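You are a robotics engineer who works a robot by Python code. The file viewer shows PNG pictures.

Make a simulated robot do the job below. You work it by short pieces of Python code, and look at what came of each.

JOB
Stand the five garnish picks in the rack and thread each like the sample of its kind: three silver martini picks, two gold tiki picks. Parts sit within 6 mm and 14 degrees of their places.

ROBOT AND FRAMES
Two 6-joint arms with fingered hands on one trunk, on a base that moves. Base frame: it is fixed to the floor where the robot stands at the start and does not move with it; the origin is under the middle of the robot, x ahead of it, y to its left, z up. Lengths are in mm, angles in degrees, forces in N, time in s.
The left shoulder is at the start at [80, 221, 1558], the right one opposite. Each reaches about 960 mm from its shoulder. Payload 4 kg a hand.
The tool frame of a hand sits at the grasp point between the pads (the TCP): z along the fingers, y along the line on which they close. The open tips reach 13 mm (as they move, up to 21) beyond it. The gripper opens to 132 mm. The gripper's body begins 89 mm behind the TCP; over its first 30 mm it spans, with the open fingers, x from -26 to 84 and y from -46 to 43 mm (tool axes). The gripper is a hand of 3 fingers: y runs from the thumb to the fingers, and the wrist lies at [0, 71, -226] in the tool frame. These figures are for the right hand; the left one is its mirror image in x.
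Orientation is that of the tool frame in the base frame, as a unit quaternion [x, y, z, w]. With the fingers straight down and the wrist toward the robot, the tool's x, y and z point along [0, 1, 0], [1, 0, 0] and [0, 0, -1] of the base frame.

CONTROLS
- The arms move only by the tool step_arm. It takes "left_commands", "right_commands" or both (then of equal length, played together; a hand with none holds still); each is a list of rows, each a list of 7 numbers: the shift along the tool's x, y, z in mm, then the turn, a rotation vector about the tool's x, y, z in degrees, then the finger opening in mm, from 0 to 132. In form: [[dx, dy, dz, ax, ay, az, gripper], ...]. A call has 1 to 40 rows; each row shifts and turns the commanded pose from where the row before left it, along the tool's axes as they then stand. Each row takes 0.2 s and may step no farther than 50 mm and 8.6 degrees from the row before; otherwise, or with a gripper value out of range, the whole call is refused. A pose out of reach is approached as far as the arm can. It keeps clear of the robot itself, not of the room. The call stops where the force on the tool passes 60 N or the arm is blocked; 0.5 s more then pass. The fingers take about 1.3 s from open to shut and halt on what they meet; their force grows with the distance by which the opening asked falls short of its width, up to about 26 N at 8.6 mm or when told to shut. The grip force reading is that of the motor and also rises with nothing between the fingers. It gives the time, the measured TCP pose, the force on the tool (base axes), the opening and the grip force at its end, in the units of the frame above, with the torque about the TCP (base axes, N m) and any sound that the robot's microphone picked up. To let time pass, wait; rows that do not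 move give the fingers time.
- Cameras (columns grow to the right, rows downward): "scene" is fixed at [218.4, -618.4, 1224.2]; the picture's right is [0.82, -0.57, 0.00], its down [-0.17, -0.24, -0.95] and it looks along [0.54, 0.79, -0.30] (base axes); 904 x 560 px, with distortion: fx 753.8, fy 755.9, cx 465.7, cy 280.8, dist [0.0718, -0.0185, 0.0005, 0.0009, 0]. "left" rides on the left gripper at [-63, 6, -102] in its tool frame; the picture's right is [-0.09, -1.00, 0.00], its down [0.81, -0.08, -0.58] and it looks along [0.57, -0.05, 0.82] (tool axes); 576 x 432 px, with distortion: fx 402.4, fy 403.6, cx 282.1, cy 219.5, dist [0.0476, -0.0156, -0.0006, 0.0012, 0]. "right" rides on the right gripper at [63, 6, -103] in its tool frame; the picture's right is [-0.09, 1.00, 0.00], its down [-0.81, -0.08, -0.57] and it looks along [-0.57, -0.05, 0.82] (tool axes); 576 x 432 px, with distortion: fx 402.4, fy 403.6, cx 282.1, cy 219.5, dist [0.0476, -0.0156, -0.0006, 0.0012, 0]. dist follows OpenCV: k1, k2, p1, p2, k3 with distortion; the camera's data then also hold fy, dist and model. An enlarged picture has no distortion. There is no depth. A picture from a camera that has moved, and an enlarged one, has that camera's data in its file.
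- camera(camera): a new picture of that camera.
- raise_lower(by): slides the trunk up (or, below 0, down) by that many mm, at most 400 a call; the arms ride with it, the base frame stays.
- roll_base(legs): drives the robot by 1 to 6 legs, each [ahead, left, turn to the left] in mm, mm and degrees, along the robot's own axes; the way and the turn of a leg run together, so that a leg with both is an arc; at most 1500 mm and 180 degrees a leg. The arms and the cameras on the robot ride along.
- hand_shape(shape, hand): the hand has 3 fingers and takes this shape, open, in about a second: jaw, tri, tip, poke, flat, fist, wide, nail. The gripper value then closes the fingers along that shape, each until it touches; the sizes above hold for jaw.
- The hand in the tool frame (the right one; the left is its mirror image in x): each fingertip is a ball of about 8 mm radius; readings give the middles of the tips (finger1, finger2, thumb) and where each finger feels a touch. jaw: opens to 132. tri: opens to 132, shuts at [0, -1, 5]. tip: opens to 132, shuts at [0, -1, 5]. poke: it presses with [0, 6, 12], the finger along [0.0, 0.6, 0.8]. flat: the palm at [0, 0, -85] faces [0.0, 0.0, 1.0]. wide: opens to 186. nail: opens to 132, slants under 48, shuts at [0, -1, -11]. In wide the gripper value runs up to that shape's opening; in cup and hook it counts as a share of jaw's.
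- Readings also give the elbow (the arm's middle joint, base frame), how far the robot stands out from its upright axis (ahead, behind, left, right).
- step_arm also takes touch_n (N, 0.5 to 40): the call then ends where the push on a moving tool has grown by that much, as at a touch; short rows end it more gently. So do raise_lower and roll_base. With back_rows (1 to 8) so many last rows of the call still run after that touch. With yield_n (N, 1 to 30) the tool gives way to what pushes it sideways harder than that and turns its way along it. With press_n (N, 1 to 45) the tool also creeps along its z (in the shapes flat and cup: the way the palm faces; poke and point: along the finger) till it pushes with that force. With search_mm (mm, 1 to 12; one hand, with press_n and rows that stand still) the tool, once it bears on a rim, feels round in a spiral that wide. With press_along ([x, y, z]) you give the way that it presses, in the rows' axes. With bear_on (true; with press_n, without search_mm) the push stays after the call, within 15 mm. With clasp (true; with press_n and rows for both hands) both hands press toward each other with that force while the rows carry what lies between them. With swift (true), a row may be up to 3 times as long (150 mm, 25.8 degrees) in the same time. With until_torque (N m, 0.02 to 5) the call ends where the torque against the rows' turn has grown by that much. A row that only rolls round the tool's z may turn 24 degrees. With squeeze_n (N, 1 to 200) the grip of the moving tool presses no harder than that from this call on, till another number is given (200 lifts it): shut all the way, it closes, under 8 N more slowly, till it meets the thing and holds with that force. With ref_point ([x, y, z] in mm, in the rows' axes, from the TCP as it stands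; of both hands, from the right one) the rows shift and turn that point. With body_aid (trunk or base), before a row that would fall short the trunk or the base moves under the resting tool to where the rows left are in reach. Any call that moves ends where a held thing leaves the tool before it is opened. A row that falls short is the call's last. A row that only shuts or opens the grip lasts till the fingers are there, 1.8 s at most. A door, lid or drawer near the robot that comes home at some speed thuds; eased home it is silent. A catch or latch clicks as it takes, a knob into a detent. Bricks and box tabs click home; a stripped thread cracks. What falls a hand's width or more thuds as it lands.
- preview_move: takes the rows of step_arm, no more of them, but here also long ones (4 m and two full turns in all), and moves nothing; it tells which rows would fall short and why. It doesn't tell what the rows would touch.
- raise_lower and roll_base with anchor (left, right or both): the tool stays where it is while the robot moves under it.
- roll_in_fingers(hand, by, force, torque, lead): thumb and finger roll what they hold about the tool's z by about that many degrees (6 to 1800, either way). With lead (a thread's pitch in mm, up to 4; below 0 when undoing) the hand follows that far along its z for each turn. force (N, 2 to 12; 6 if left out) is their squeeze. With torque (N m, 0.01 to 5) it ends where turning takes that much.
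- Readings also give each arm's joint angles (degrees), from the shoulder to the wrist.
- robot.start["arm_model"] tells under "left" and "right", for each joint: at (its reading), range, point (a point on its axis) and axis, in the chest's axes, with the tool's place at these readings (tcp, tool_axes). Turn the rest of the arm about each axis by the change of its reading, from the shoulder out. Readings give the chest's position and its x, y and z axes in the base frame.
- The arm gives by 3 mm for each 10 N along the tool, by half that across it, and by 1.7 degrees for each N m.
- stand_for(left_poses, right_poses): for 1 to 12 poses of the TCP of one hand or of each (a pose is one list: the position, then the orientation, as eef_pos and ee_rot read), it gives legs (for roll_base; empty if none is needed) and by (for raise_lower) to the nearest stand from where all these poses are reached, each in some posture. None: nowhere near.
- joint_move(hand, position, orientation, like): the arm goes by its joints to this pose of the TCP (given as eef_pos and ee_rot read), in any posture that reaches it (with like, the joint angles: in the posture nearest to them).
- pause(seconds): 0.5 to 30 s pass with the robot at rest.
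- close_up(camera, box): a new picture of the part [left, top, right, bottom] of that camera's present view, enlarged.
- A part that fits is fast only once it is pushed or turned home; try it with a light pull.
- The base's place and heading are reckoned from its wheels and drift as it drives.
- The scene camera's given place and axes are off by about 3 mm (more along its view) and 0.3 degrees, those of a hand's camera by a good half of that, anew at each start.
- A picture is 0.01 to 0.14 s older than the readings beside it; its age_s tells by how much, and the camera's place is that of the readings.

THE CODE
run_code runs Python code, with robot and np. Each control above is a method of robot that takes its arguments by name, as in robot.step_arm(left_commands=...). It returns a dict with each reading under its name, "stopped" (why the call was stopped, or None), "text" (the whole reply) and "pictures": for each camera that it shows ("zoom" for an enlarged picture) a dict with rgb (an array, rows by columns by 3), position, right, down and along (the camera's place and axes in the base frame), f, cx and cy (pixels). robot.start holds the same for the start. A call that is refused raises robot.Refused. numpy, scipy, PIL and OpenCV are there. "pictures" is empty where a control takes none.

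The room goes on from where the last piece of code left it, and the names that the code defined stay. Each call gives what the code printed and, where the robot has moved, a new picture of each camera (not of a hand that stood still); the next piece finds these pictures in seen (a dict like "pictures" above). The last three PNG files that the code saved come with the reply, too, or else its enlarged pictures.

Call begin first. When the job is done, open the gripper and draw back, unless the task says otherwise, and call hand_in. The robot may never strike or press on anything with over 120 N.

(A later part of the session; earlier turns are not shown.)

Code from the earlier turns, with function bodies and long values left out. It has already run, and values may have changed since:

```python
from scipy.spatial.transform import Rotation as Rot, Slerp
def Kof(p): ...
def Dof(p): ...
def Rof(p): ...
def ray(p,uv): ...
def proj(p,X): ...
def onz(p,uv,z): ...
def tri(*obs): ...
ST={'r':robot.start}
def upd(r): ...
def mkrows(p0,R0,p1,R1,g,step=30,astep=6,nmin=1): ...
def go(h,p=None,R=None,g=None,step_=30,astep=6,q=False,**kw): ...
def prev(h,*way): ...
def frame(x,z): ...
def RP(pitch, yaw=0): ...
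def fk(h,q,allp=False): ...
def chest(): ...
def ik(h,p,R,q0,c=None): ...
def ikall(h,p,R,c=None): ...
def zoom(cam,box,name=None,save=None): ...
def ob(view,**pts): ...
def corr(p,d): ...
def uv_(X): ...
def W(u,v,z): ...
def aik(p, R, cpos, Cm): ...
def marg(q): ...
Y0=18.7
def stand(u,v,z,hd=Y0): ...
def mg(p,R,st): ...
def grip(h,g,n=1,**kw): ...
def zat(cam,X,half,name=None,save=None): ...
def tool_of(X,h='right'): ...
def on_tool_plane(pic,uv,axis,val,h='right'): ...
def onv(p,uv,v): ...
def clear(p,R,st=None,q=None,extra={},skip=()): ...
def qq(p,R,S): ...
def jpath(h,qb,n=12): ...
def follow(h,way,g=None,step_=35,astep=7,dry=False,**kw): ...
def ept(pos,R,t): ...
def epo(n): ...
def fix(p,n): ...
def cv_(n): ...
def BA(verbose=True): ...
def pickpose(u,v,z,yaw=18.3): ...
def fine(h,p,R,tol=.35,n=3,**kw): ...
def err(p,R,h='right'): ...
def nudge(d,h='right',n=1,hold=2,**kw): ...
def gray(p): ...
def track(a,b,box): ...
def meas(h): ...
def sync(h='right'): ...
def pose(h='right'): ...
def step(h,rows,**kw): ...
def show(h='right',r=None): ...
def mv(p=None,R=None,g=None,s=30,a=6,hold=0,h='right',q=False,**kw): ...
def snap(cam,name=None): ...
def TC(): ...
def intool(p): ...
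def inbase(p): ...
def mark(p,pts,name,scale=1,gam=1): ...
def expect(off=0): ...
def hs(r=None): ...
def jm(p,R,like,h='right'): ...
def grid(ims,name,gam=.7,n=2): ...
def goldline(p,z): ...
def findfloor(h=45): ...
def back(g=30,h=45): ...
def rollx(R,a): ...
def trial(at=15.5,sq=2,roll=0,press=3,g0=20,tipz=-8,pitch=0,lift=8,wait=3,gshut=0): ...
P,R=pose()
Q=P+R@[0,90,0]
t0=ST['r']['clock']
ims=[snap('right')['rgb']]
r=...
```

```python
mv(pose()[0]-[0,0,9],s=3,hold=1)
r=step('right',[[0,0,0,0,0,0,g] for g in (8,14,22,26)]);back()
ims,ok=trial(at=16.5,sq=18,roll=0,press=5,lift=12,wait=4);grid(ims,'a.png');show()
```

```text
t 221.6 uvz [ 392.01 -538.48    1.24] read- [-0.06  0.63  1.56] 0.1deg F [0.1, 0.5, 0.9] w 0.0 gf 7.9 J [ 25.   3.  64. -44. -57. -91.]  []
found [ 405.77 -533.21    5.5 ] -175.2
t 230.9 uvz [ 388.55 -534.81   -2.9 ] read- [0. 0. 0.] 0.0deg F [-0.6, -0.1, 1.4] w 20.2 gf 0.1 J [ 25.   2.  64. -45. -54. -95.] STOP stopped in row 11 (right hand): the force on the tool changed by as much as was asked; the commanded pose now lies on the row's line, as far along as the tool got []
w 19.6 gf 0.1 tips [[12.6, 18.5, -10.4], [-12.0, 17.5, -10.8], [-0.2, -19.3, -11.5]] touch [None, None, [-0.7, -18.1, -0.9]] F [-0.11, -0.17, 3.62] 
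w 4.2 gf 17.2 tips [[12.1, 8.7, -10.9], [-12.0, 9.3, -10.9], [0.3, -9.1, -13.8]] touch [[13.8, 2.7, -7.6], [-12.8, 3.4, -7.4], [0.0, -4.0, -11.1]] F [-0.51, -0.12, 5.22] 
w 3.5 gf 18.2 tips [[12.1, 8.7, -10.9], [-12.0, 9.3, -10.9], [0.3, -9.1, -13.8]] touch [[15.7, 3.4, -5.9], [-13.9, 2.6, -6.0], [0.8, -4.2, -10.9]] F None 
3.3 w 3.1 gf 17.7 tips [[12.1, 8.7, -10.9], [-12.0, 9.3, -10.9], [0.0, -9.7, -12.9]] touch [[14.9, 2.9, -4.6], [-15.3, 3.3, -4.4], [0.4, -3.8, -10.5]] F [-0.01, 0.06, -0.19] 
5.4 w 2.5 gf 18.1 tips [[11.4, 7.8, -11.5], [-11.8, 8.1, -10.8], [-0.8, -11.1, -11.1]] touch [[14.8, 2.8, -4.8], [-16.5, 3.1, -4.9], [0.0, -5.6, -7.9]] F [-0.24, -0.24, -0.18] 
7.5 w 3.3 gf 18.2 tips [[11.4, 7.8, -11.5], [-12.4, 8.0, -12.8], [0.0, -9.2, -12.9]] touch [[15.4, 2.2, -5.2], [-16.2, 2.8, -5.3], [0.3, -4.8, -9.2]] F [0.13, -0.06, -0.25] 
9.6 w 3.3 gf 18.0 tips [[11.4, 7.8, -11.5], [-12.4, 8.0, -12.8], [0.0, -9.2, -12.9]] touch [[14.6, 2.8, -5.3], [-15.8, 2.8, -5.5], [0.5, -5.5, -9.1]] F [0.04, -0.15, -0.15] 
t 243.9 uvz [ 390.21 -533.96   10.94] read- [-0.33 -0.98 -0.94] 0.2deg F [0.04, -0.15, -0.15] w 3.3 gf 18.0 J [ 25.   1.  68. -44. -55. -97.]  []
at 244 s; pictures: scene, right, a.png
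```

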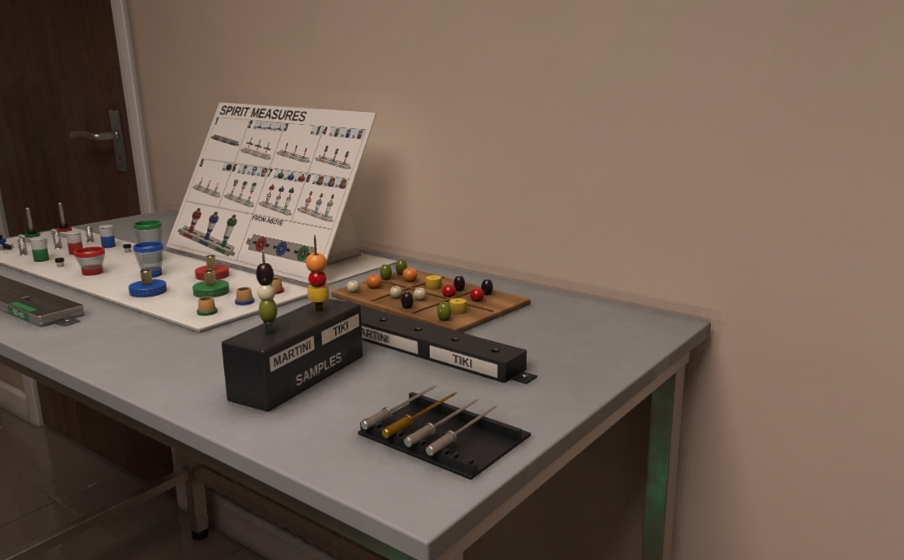

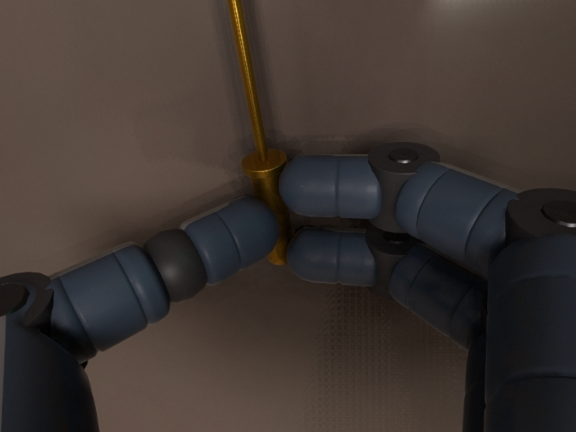

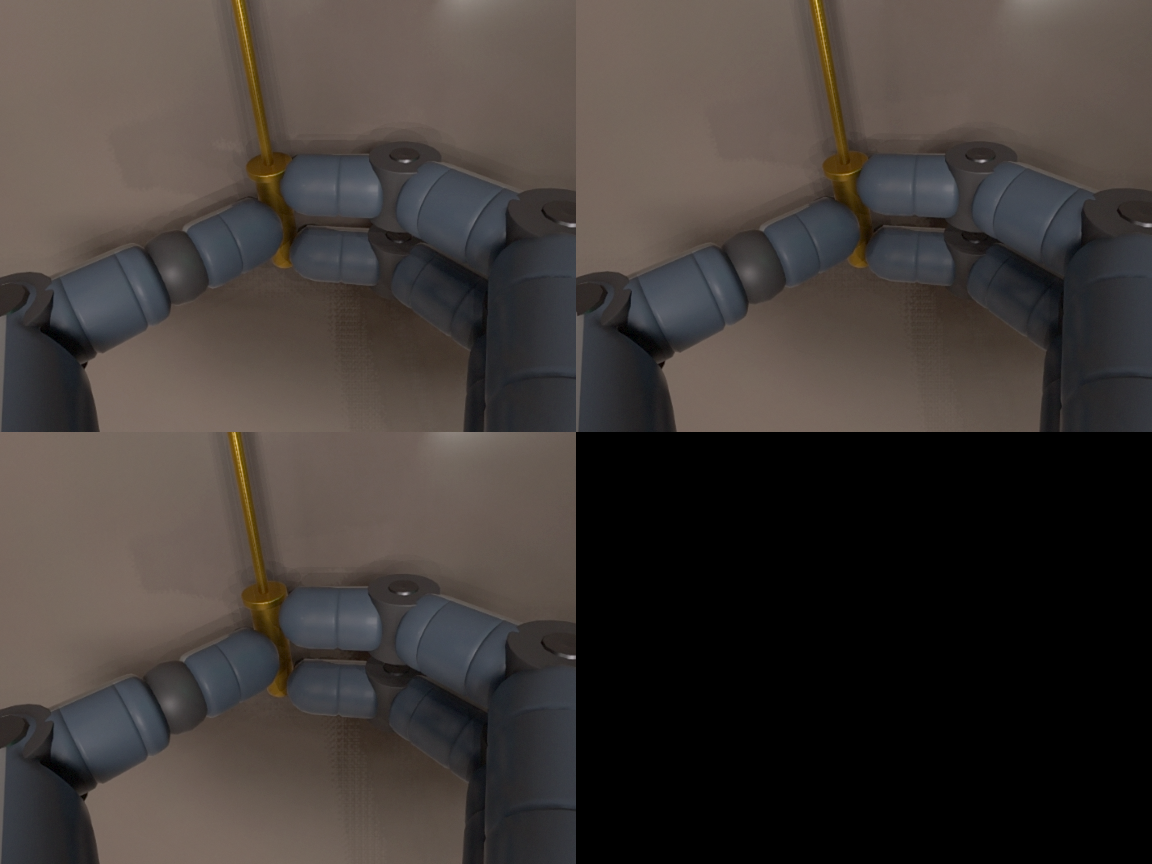

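```python
a0=snap('right')['rgb'];upd(robot.pause(seconds=25));hs();a1=snap('right')['rgb']
def putdown():
    r=mv(pose()[0]-[0,0,pose()[0][2]-1.5],s=3,hold=1,q=True,touch_n=3)
    r=step('right',[[0,0,0,0,0,0,g] for g in (5,8,14,22,26)]);back()
putdown()
ims,ok=trial(at=32,sq=20,roll=0,press=5,lift=14,wait=5);grid([a0,a1,ims[1],ims[2]],'a.png');show()
```

```text
w 1.5 gf 17.8 tips [[11.5, 7.9, -10.7], [-11.3, 8.6, -10.6], [0.0, -10.1, -12.4]] touch [[14.8, 2.4, -4.5], [-15.9, 3.4, -3.9], [0.1, -4.5, -7.6]] F [0.03, -0.03, -0.21] 
found [ 406.7  -534.45    5.5 ] -171.5
t 278.4 uvz [ 374.46 -538.38   -2.5 ] read- [0. 0. 0.] 0.0deg F [-0.7, 0.1, 1.4] w 20.2 gf 0.0 J [  28.   -1.   67.  -44.  -50. -101.] STOP stopped in row 11 (right hand): the force on the tool changed by as much as was asked; the commanded pose now lies on the row's line, as far along as the tool got []
w 20.1 gf 0.1 tips [[12.4, 18.2, -10.9], [-12.1, 18.1, -11.3], [-0.1, -19.4, -11.6]] touch [None, None, [0.0, -17.0, -1.8]] F [-1.16, -1.02, 3.4] 
w 4.3 gf 18.6 tips [[11.1, 8.1, -11.8], [-11.9, 6.8, -11.8], [0.2, -9.1, -14.5]] touch [[13.5, 2.3, -6.5], [-10.2, 1.8, -9.3], [2.1, -4.6, -9.9]] F [0.49, 1.23, 5.28] 
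w 2.7 gf 20.1 tips [[11.6, 6.9, -12.2], [-12.3, 6.3, -10.8], [0.2, -9.1, -14.5]] touch [[13.5, 2.2, -6.4], [-7.9, 1.6, -6.2], [2.3, -4.4, -8.5]] F None 
3.4 w 2.6 gf 19.7 tips [[11.6, 6.9, -12.2], [-12.3, 6.3, -10.8], [0.7, -7.9, -13.9]] touch [[13.8, 1.7, -5.5], [-8.2, 1.1, -6.3], [0.4, -3.4, -9.1]] F [0.07, 0.09, -0.25] 
5.5 w 1.7 gf 20.0 tips [[11.6, 6.9, -12.2], [-12.3, 6.3, -10.8], [0.7, -7.9, -13.9]] touch [[13.9, 1.4, -6.9], [-8.1, 1.6, -4.9], [1.2, -4.4, -11.0]] F [-0.11, -0.01, -0.18] 
7.6 w 1.7 gf 20.1 tips [[11.6, 6.9, -12.2], [-12.3, 6.3, -10.8], [0.7, -7.9, -13.9]] touch [[14.4, 1.7, -6.4], [-8.8, 2.0, -4.8], [1.9, -4.3, -9.6]] F [0.07, 0.03, -0.09] 
9.7 w 1.6 gf 19.5 tips [[12.0, 6.9, -11.3], [-12.3, 6.3, -10.8], [0.7, -7.9, -13.9]] touch [[13.6, 2.5, -6.0], [-6.7, 1.4, -5.1], [0.4, -3.6, -10.3]] F [0.05, 0.19, -0.13] 
11.8 w 1.5 gf 19.8 tips [[12.0, 6.9, -11.3], [-12.3, 6.3, -10.8], [-0.1, -8.9, -12.7]] touch [[14.5, 2.4, -4.7], [-7.0, 0.9, -4.9], [1.5, -4.4, -10.7]] F [0.34, 0.13, -0.24] 
t 293.3 uvz [ 375.13 -538.8    14.68] read- [-0.39 -0.3  -1.28] 0.1deg F [0.34, 0.13, -0.24] w 1.5 gf 19.8 J [  28.   -2.   71.  -42.  -52. -103.]  []
at 293 s; pictures: scene, right, a.png
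```

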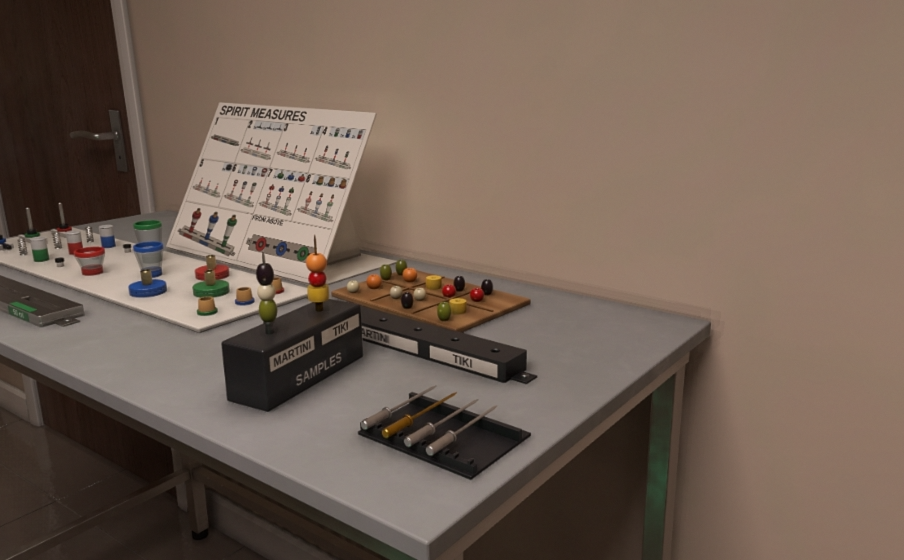

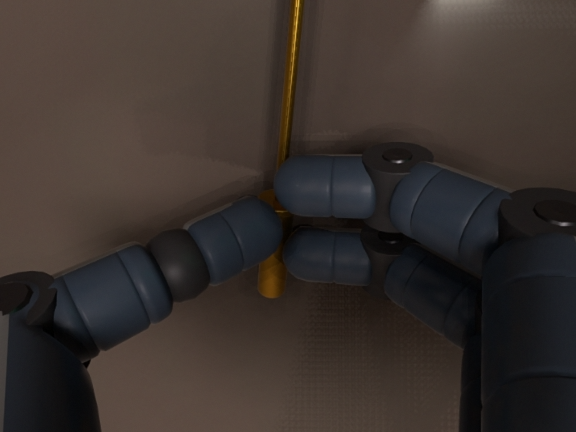

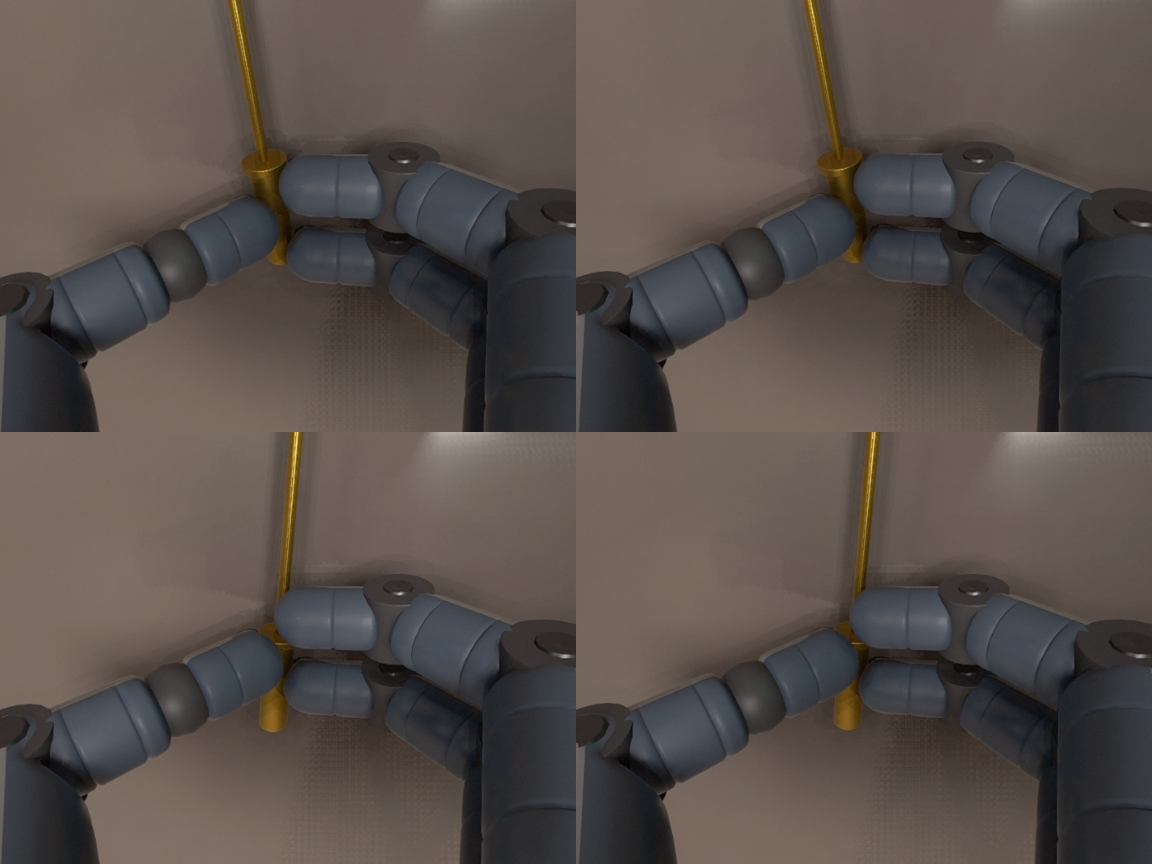

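```python
ims=[zoom('right',[180,120,380,320])['rgb']]
for i in range(3):
    r=upd(robot.pause(seconds=20));hs();ims.append(zoom('right',[180,120,380,320])['rgb'])
    if r['stopped']: break
grid(ims,'a.png')
```

```text
w 1.6 gf 19.8 tips [[12.0, 6.9, -11.3], [-12.3, 6.3, -10.8], [-0.1, -8.9, -12.7]] touch [[13.8, 2.4, -4.4], [-7.4, 0.8, -4.6], [1.0, -4.0, -9.2]] F [-0.01, 0.0, -0.22] 
w 1.6 gf 20.3 tips [[12.0, 6.9, -11.3], [-12.3, 6.3, -10.8], [-0.1, -8.9, -12.7]] touch [[14.2, 2.0, -4.7], [-7.5, 0.5, -4.9], [1.3, -3.4, -9.6]] F [-0.06, -0.03, -0.19] 
w 1.6 gf 19.8 tips [[12.0, 6.9, -11.3], [-12.3, 6.3, -10.8], [-0.1, -8.9, -12.7]] touch [[13.8, 1.7, -4.9], [-7.1, 1.6, -5.6], [1.6, -3.9, -9.9]] F [-0.05, 0.03, -0.21]
at 353 s; pictures: scene, a.png
```

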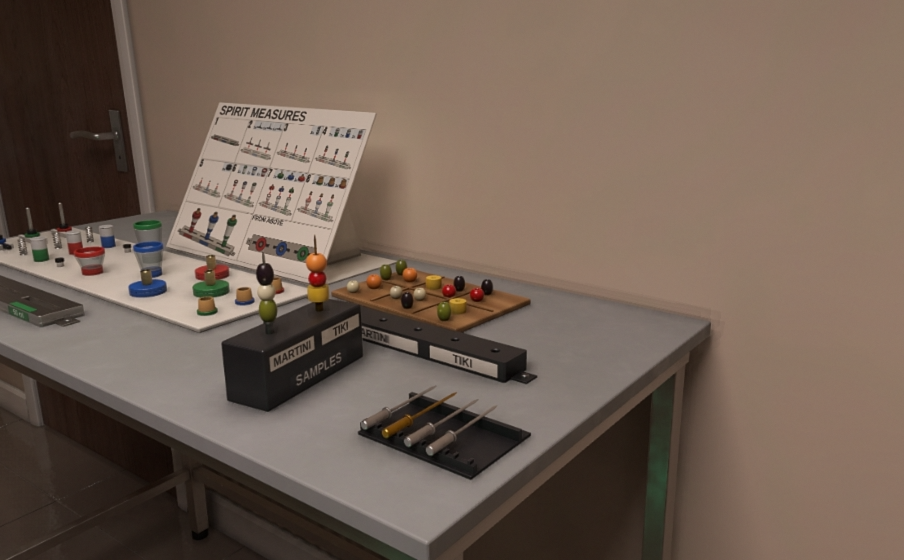

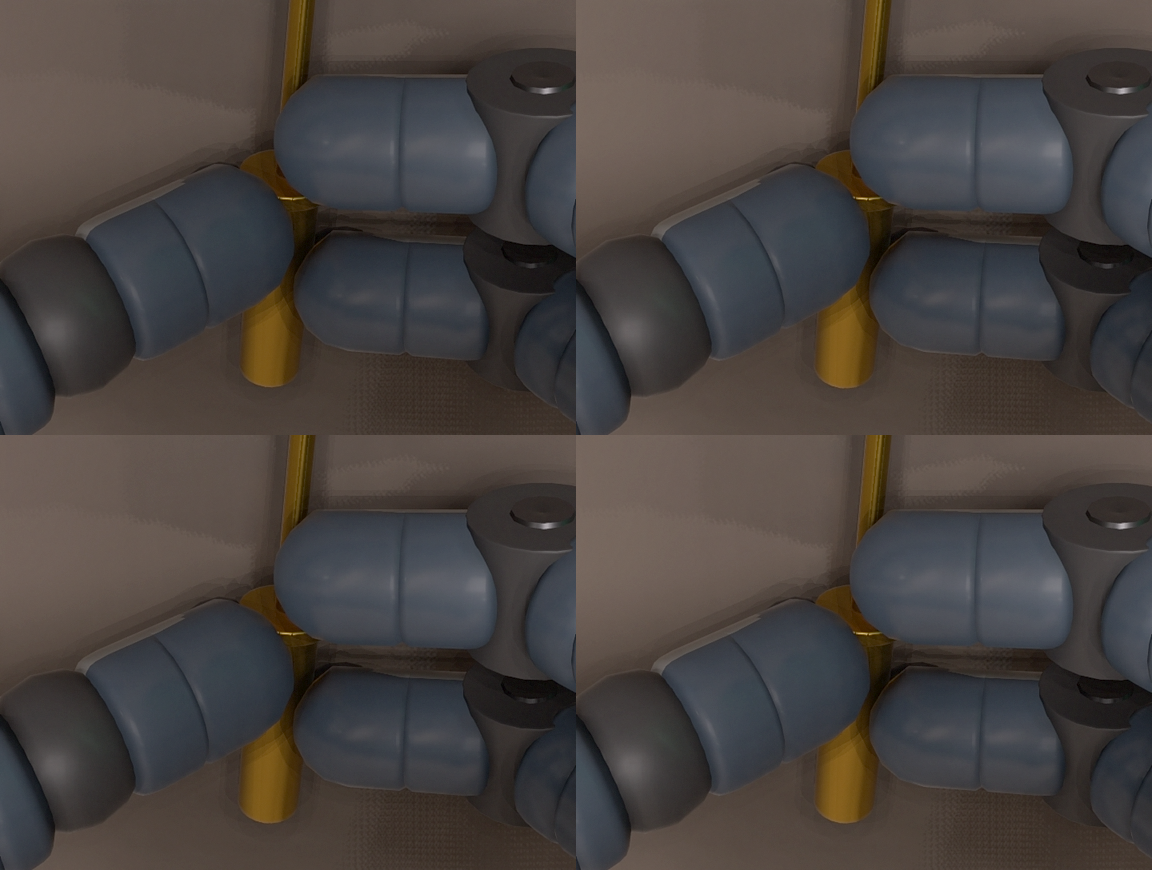

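```python
putdown()
ims,ok=trial(at=56,sq=26,roll=0,press=4,lift=12,wait=4);grid(ims,'a.png');show()
```

```text
found [ 402.69 -539.59    5.5 ] -181.1
t 363.6 uvz [ 346.51 -537.68   -0.4 ] read- [0. 0. 0.] 0.0deg F [-0.2, -0.4, 0.8] w 19.7 gf 0.1 J [ 28.  -3.  70. -44. -56. -93.] STOP stopped in row 10 (right hand): the force on the tool changed by as much as was asked; the commanded pose now lies on the row's line, as far along as the tool got []
w 19.9 gf 0.1 tips [[11.9, 18.1, -10.7], [-12.0, 17.9, -9.5], [0.5, -18.3, -11.8]] touch [None, None, [-1.2, -16.8, -0.8]] F [-0.59, -0.5, 1.8] 
w 0.1 gf 4.8 tips [[12.3, 6.7, -11.2], [-11.3, 6.1, -11.1], [-0.4, -6.9, -12.5]] touch [[11.6, 1.1, -7.1], [-11.8, -0.2, -10.0], [-1.1, -1.5, -8.3]] F [-0.03, -0.3, 2.73] 
w 0.1 gf 13.0 tips [[12.0, 3.3, -11.9], [-12.0, 3.0, -11.7], [0.6, -4.3, -14.6]] touch None F None 
3.6 w 0.1 gf 26.0 tips [[12.0, 3.3, -11.9], [-12.0, 3.0, -11.7], [0.4, -3.1, -13.9]] touch None F [-0.09, -0.22, 0.07] 
6.0 w 0.1 gf 26.1 tips [[12.0, 3.3, -11.9], [-12.0, 3.0, -11.7], [0.4, -3.1, -13.9]] touch None F [-0.14, 0.14, 0.09] 
8.4 w 0.1 gf 26.6 tips [[12.0, 3.3, -11.9], [-12.0, 3.0, -11.7], [0.4, -3.1, -13.9]] touch None F [0.01, 0.23, -0.3] 
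10.8 w 0.1 gf 26.2 tips [[12.0, 3.3, -11.9], [-12.0, 3.0, -11.7], [0.4, -3.1, -13.9]] touch None F [-0.1, 0.0, -0.05] 
t 377.3 uvz [ 346.9  -538.2    11.71] read- [ 0.58  0.61 -2.31] 0.0deg F [-0.1, 0.0, -0.05] w 0.1 gf 26.2 J [ 28.  -4.  73. -44. -57. -95.]  []
at 378 s; pictures: scene, right, a.png
```

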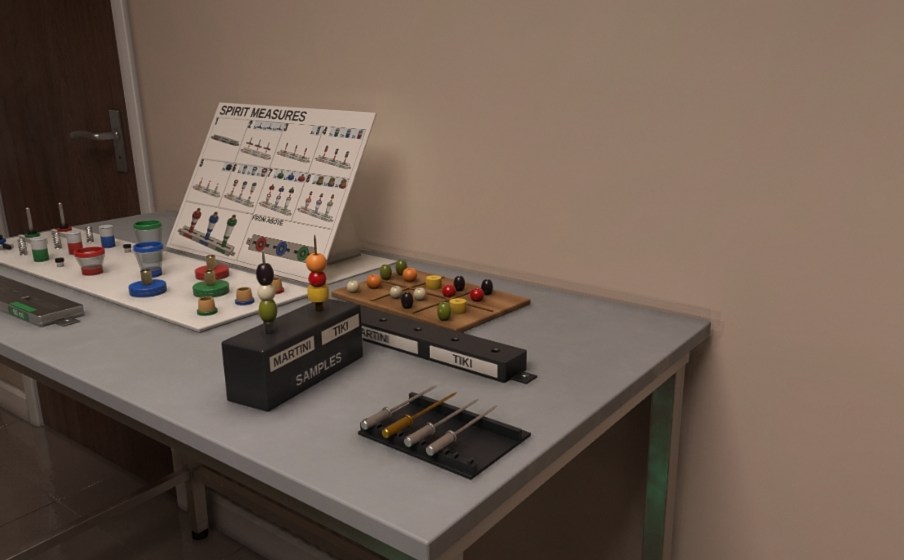

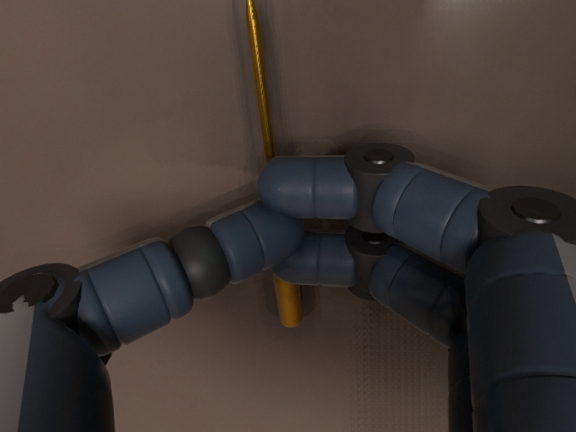

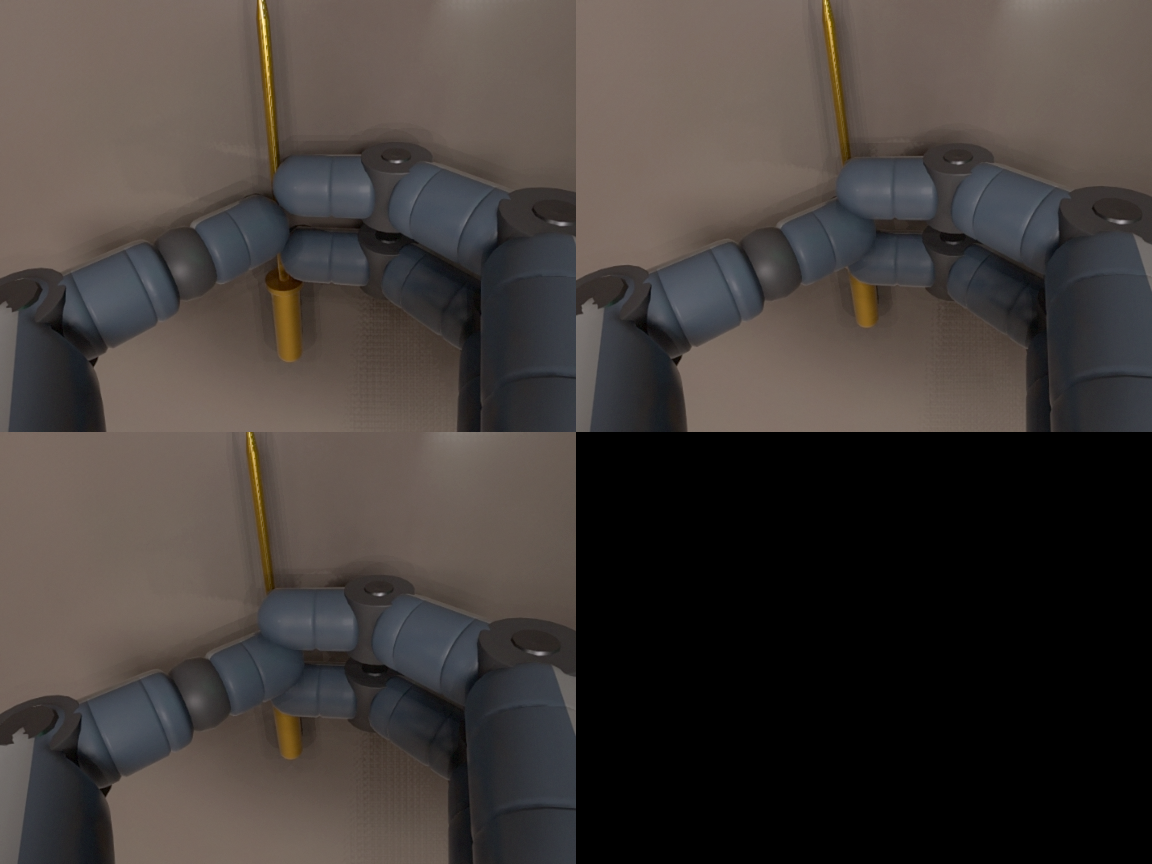

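```python
def trial(at=15.5,sq=2,roll=0,press=3,g0=20,tipz=-8,pitch=0,lift=8,wait=3,gshut=0,nw=0):
    E,d,yaw=findfloor();R=rollx(RP(pitch,yaw),roll);G=E+d*at-R@[0,-.5,tipz];G[2]=22+tipz
    mv(G,R,g=g0,hold=3,q=True);G[2]-=20;mv(G,R,s=2,touch_n=2,q=True)
    step('right',[[0,0,0,0,0,0,g0]]*3,press_n=press);hs()
    step('right',[[0,0,0,0,0,0,gshut]]*6,press_n=press,squeeze_n=sq);hs()
    for i in range(nw): step('right',[[0,0,0,0,0,0,gshut]]*4);hs()
    ims=[snap('right')['rgb']]
    t0=ST['r']['clock'];r=mv(pose()[0]+[0,0,lift+2],s=5,hold=1,q=True);hs();ims.append(snap('right')['rgb'])
    for i in range(wait):
        if r['stopped'] or not r.get('right_touch'): break
        r=step('right',[[0,0,0,0,0,0,gshut]]*10);print(round(r['clock']-t0,1),end=' ');hs()
    ims.append(snap('right')['rgb']);return ims,not r['stopped']
back();ims,ok=trial(at=55,sq=26,roll=0,press=4,lift=12,wait=4,nw=3);grid(ims,'a.png');show()
```

```text
found [ 404.09 -541.58    5.5 ] -181.0
t 388.1 uvz [ 349.02 -540.54   -1.8 ] read- [0. 0. 0.] 0.0deg F [0.0, 0.0, -0.1] w 20.2 gf 0.0 J [ 29.  -3.  69. -44. -55. -94.] STOP stopped in row 11 (right hand): the force on the tool changed by as much as was asked; the commanded pose now lies on the row's line, as far along as the tool got []
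w 20.2 gf 0.0 tips [[12.3, 18.3, -10.3], [-11.7, 17.7, -10.8], [0.1, -19.1, -11.7]] touch [None, None, [1.3, -18.0, -1.9]] F [-0.38, 0.07, 2.49] 
w 0.2 gf 4.8 tips [[11.8, 6.2, -12.8], [-12.5, 6.2, -11.1], [-0.1, -6.8, -12.6]] touch [[11.0, 0.1, -6.4], [-12.3, 0.6, -8.9], [-0.5, -1.6, -8.4]] F [-0.32, -0.32, 3.03] 
w 0.2 gf 5.0 tips [[11.8, 6.2, -12.8], [-12.5, 6.2, -11.1], [-0.1, -6.8, -12.6]] touch [[10.6, 0.2, -7.2], [-12.1, -0.4, -9.5], [-0.6, -2.5, -7.4]] F [-1.28, -0.23, 3.88] 
w 0.2 gf 4.9 tips [[11.8, 6.2, -12.8], [-12.5, 6.2, -11.1], [-0.1, -6.8, -12.6]] touch [[10.8, 0.1, -7.3], [-12.7, 0.0, -8.8], [-0.4, -2.2, -8.0]] F [-1.35, -0.2, 3.85] 
w 0.2 gf 4.9 tips [[11.8, 6.2, -12.8], [-12.5, 6.2, -11.1], [-0.1, -6.8, -12.6]] touch [[11.1, 0.5, -6.7], [-12.3, 0.4, -8.7], [-0.1, -2.2, -8.4]] F [-1.04, -0.2, 3.88] 
w 0.2 gf 4.9 tips [[11.3, 3.7, -11.5], [-12.3, 5.2, -11.3], [0.0, -5.1, -13.8]] touch [None, None, [0.4, -1.2, -9.5]] F None 
3.6 w 0.2 gf 4.6 tips [[11.8, 4.4, -10.4], [-12.3, 5.2, -11.3], [0.2, -4.6, -12.8]] touch [None, None, [-0.2, -0.8, -9.3]] F [0.04, -0.05, -0.27] 
5.7 w 0.2 gf 4.4 tips [[11.8, 4.4, -10.4], [-12.3, 5.2, -11.3], [0.2, -4.6, -12.8]] touch [None, None, [0.2, -1.0, -9.0]] F [-0.07, 0.01, -0.21] 
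7.8 w 0.2 gf 4.9 tips [[11.8, 4.4, -10.4], [-12.3, 5.2, -11.3], [0.2, -4.6, -12.8]] touch [None, None, [-0.1, -0.9, -9.2]] F [-0.1, -0.22, -0.22] 
9.9 w 0.2 gf 5.4 tips [[11.8, 4.4, -10.4], [-12.3, 5.2, -11.3], [0.2, -4.6, -12.8]] touch [None, None, [-0.1, -0.8, -8.3]] F [0.09, -0.04, -0.3] 
t 403.5 uvz [ 347.44 -541.24   10.7 ] read- [-0.07 -0.43  0.5 ] 0.1deg F [0.09, -0.04, -0.3] w 0.2 gf 5.4 J [ 29.  -4.  72. -43. -57. -96.]  []
at 404 s; pictures: scene, a.png
```

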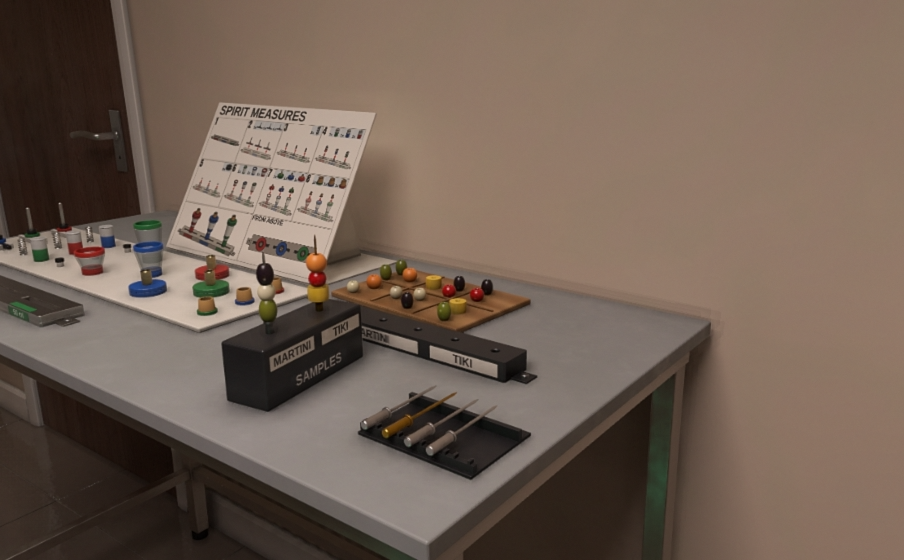

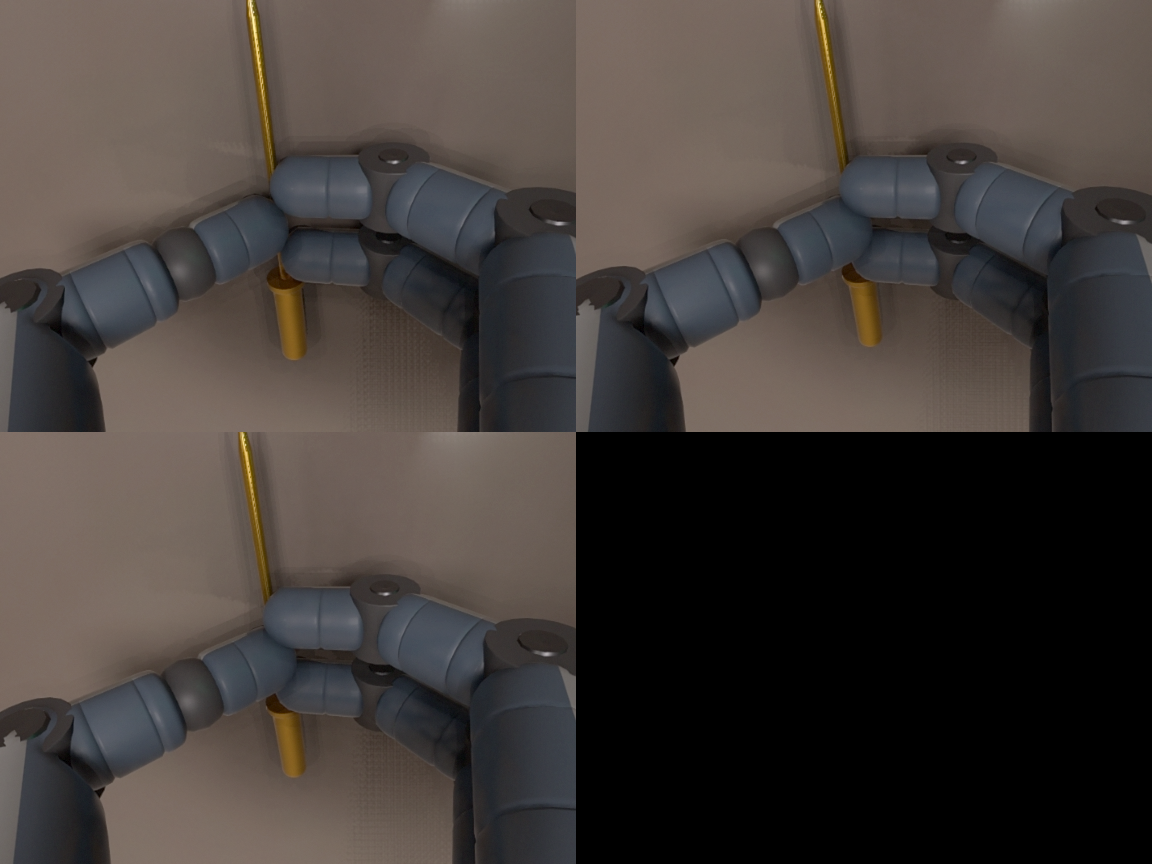

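```python
ims=[zoom('right',[130,100,430,400])['rgb']]
for sq in (8,14,200):
    r=step('right',[[0,0,0,0,0,0,0]]*10,squeeze_n=sq);hs();ims.append(zoom('right',[130,100,430,400])['rgb'])
    if r['stopped']: break
grid(ims,'a.png')
```

```text
w 0.2 gf 5.1 tips [[11.8, 4.4, -10.4], [-12.3, 5.2, -11.3], [0.2, -4.6, -12.8]] touch [None, None, [-0.1, -1.2, -8.9]] F [-0.03, 0.1, -0.07] 
w 0.2 gf 4.8 tips [[11.8, 4.4, -10.4], [-12.3, 5.2, -11.3], [0.2, -4.6, -12.8]] touch [None, None, [0.5, -1.0, -8.8]] F [0.01, -0.15, -0.09] 
w 0.2 gf 4.7 tips [[11.8, 4.4, -10.4], [-12.3, 5.2, -11.3], [0.2, -4.6, -12.8]] touch [None, None, [-0.1, -0.2, -9.0]] F [-0.03, -0.1, -0.27]
at 410 s; pictures: scene, a.png
```

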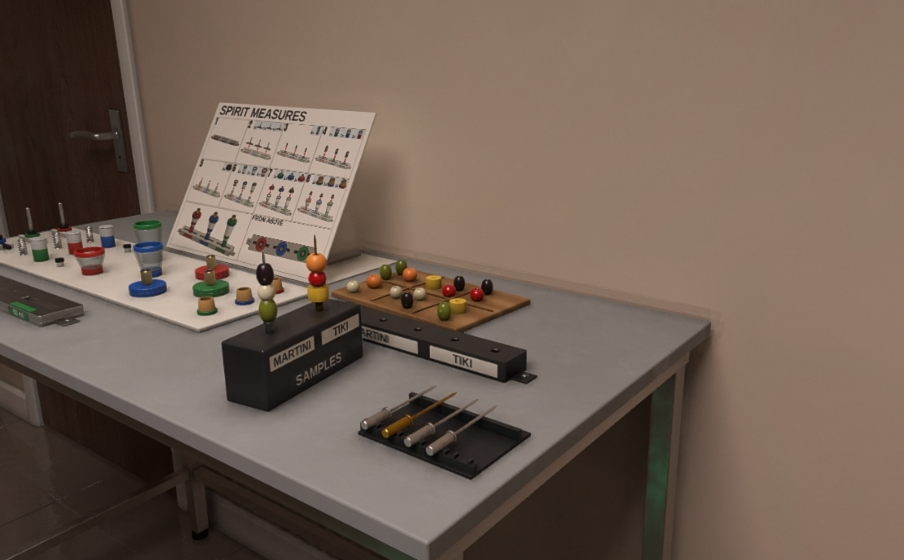

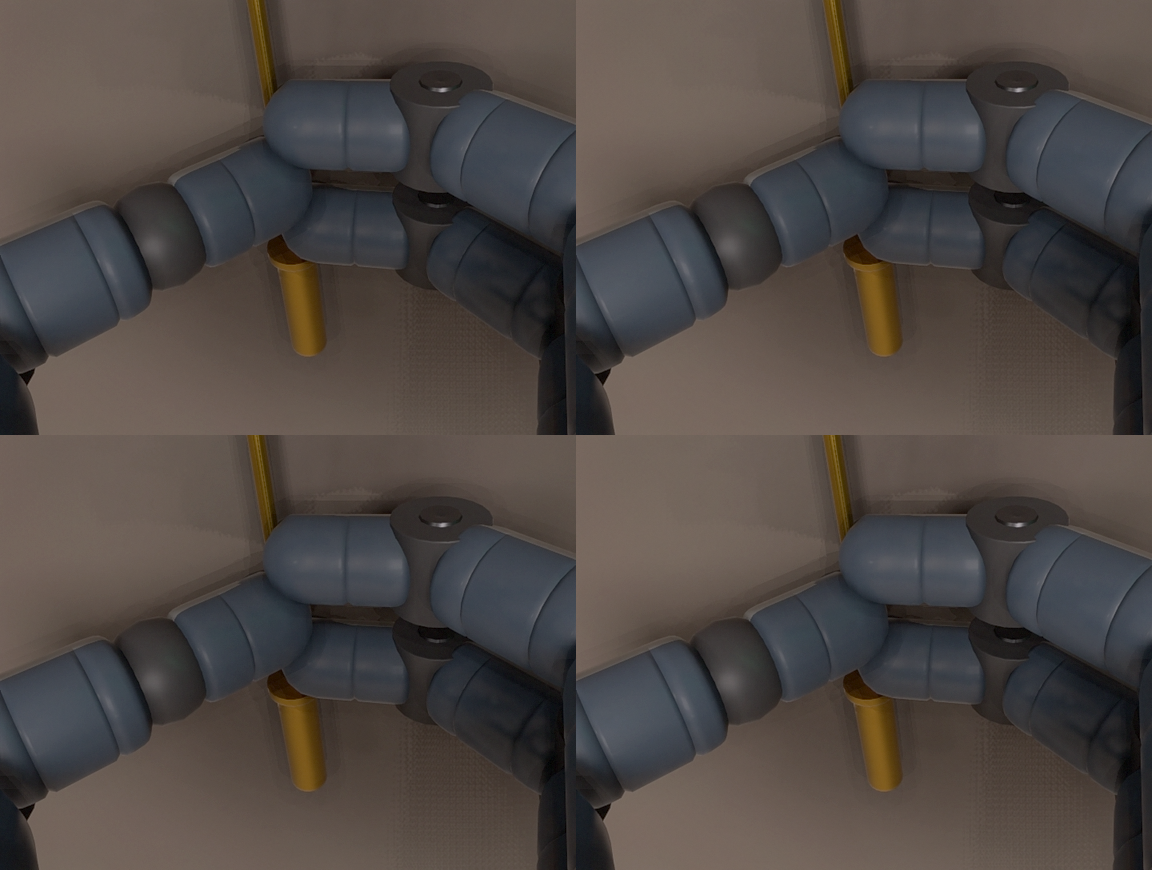

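```python
putdown()
ims,ok=trial(at=32,sq=20,roll=0,press=5,lift=14,wait=5);grid(ims,'a.png');show()
```

```text
found [ 403.67 -543.38    5.5 ] -180.0
t 419.8 uvz [ 372.48 -542.67   -0.7 ] read- [0. 0. 0.] 0.0deg F [-0.9, -0.2, 0.8] w 20.0 gf 0.0 J [ 28.   1.  66. -44. -55. -93.] STOP stopped in row 10 (right hand): the force on the tool changed by as much as was asked; the commanded pose now lies on the row's line, as far along as the tool got []
w 20.1 gf 0.0 tips [[12.4, 17.3, -10.8], [-12.3, 17.9, -10.4], [-0.1, -17.6, -12.0]] touch [None, None, [0.0, -16.7, -1.2]] F [-0.77, 0.15, 3.24] 
w 4.5 gf 5.5 tips [[11.6, 9.2, -10.5], [-12.1, 9.1, -10.7], [0.3, -11.1, -12.2]] touch [[12.7, 3.8, -8.0], [-10.0, 3.4, -9.1], [0.4, -5.9, -8.3]] F [0.25, -0.74, 4.25] 
t 424.5 uvz [ 371.65 -543.55   12.3 ] read- [0. 0. 0.] 0.0deg F [0.3, 0.3, -1.4] w 0.0 gf 14.4 J [ 27.  -1.  69. -43. -57. -96.] STOP stopped in row 5 (right hand): the held thing left the tool; the commanded pose is now the measured one []
w 0.0 gf 14.4 tips [[12.3, 4.3, -13.0], [-11.7, 3.1, -13.3], [-0.5, -4.4, -15.2]] touch None F None stopped in row 5 (right hand): the held thing left the tool; the commanded pose is now the measured one
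t 424.5 uvz [ 371.65 -543.55   12.3 ] read- [0. 0. 0.] 0.0deg F [0.3, 0.3, -1.4] w 0.0 gf 14.4 J [ 27.  -1.  69. -43. -57. -96.] STOP stopped in row 5 (right hand): the held thing left the tool; the commanded pose is now the measured one []
at 425 s; pictures: scene, right, a.png
```

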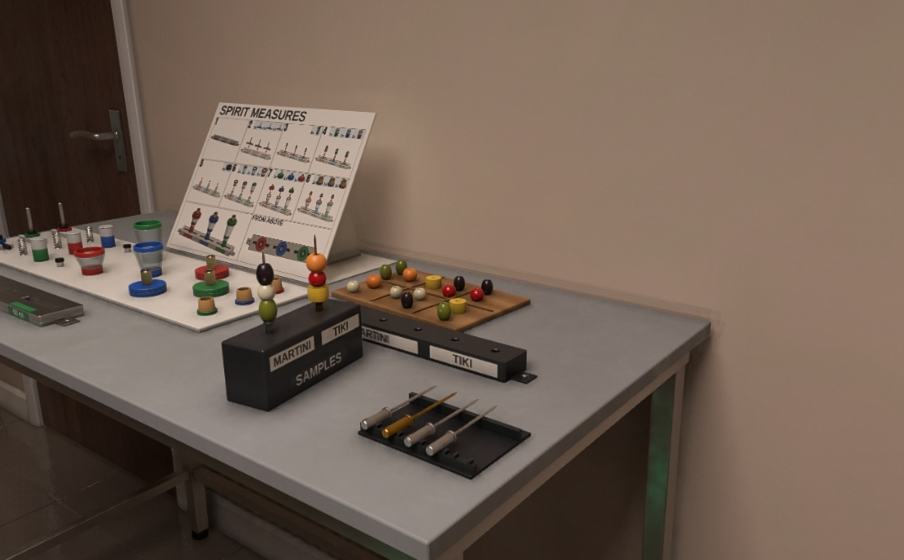

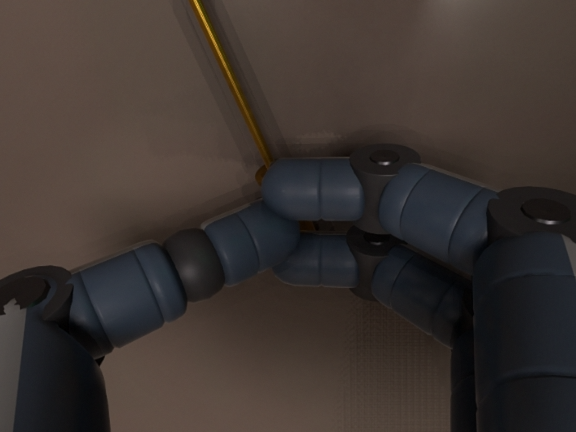

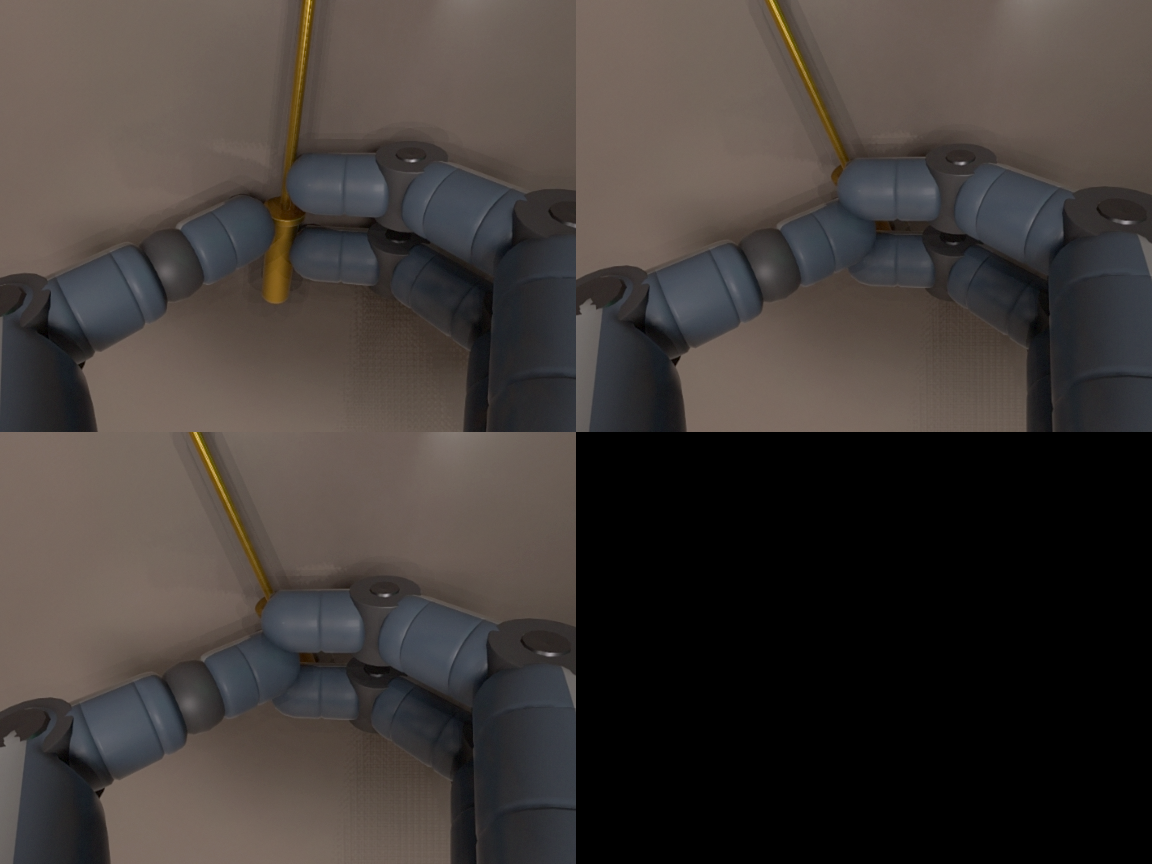

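```python
def floorgrip(at=32,sq=20,press=5,g0=20,roll=0):
    E,d,yaw=findfloor();R=rollx(RP(0,yaw),roll);G=E+d*at-R@[0,-.5,-8];G[2]=14
    mv(G,R,g=g0,hold=3,q=True);G[2]-=20;r=step('right',mkrows(*pose(),G,R,g0,2),touch_n=2)
    step('right',[[0,0,0,0,0,0,g0]]*3,press_n=press)
    r=step('right',[[0,0,0,0,0,0,0]]*6,press_n=press,squeeze_n=sq);hs()
    return r['right_grasp_force']>14
ims=[]
for k in range(4):
    back();ok=floorgrip(at=31);ims.append(snap('right')['rgb'])
    if ok: break
if ok:
    r=mv(pose()[0]+[0,0,16],s=5,hold=1);hs()
    for i in range(2): upd(robot.pause(seconds=6));hs()
    ims.append(snap('right')['rgb'])
grid(ims,'a.png')
```

```text
found [ 395.59 -537.01    5.5 ] -164.5
w 5.1 gf 4.9 tips [[11.9, 8.9, -11.3], [-12.4, 9.0, -10.7], [0.8, -11.3, -12.6]] touch [[12.0, 3.3, -8.9], [-11.0, 3.8, -8.7], [0.6, -5.9, -8.2]] F [0.75, -1.06, 3.89] 
found [ 399.15 -538.97    5.5 ] -170.8
w 4.1 gf 5.4 tips [[12.3, 7.3, -11.4], [-11.6, 8.3, -10.6], [0.1, -11.7, -12.8]] touch [[11.8, 2.6, -8.8], [-11.5, 2.2, -8.6], [0.0, -5.2, -9.0]] F [0.68, -0.56, 4.17] 
found [ 396.33 -542.88    5.5 ] -177.0
w 3.8 gf 4.8 tips [[11.8, 8.1, -11.6], [-12.2, 8.1, -11.3], [-0.5, -9.8, -13.0]] touch [[11.7, 2.3, -7.3], [-11.4, 1.5, -8.8], [2.9, -4.9, -10.1]] F [0.62, 0.2, 5.31] 
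found [ 395.98 -548.65    5.5 ] -187.7
w 4.1 gf 4.8 tips [[11.9, 6.8, -12.5], [-11.8, 8.0, -11.3], [0.5, -10.5, -12.4]] touch [[13.0, 2.0, -7.1], [-9.7, 1.9, -7.6], [1.0, -4.8, -9.9]] F [0.65, 0.59, 5.69]
at 471 s; pictures: scene, right, a.png
```

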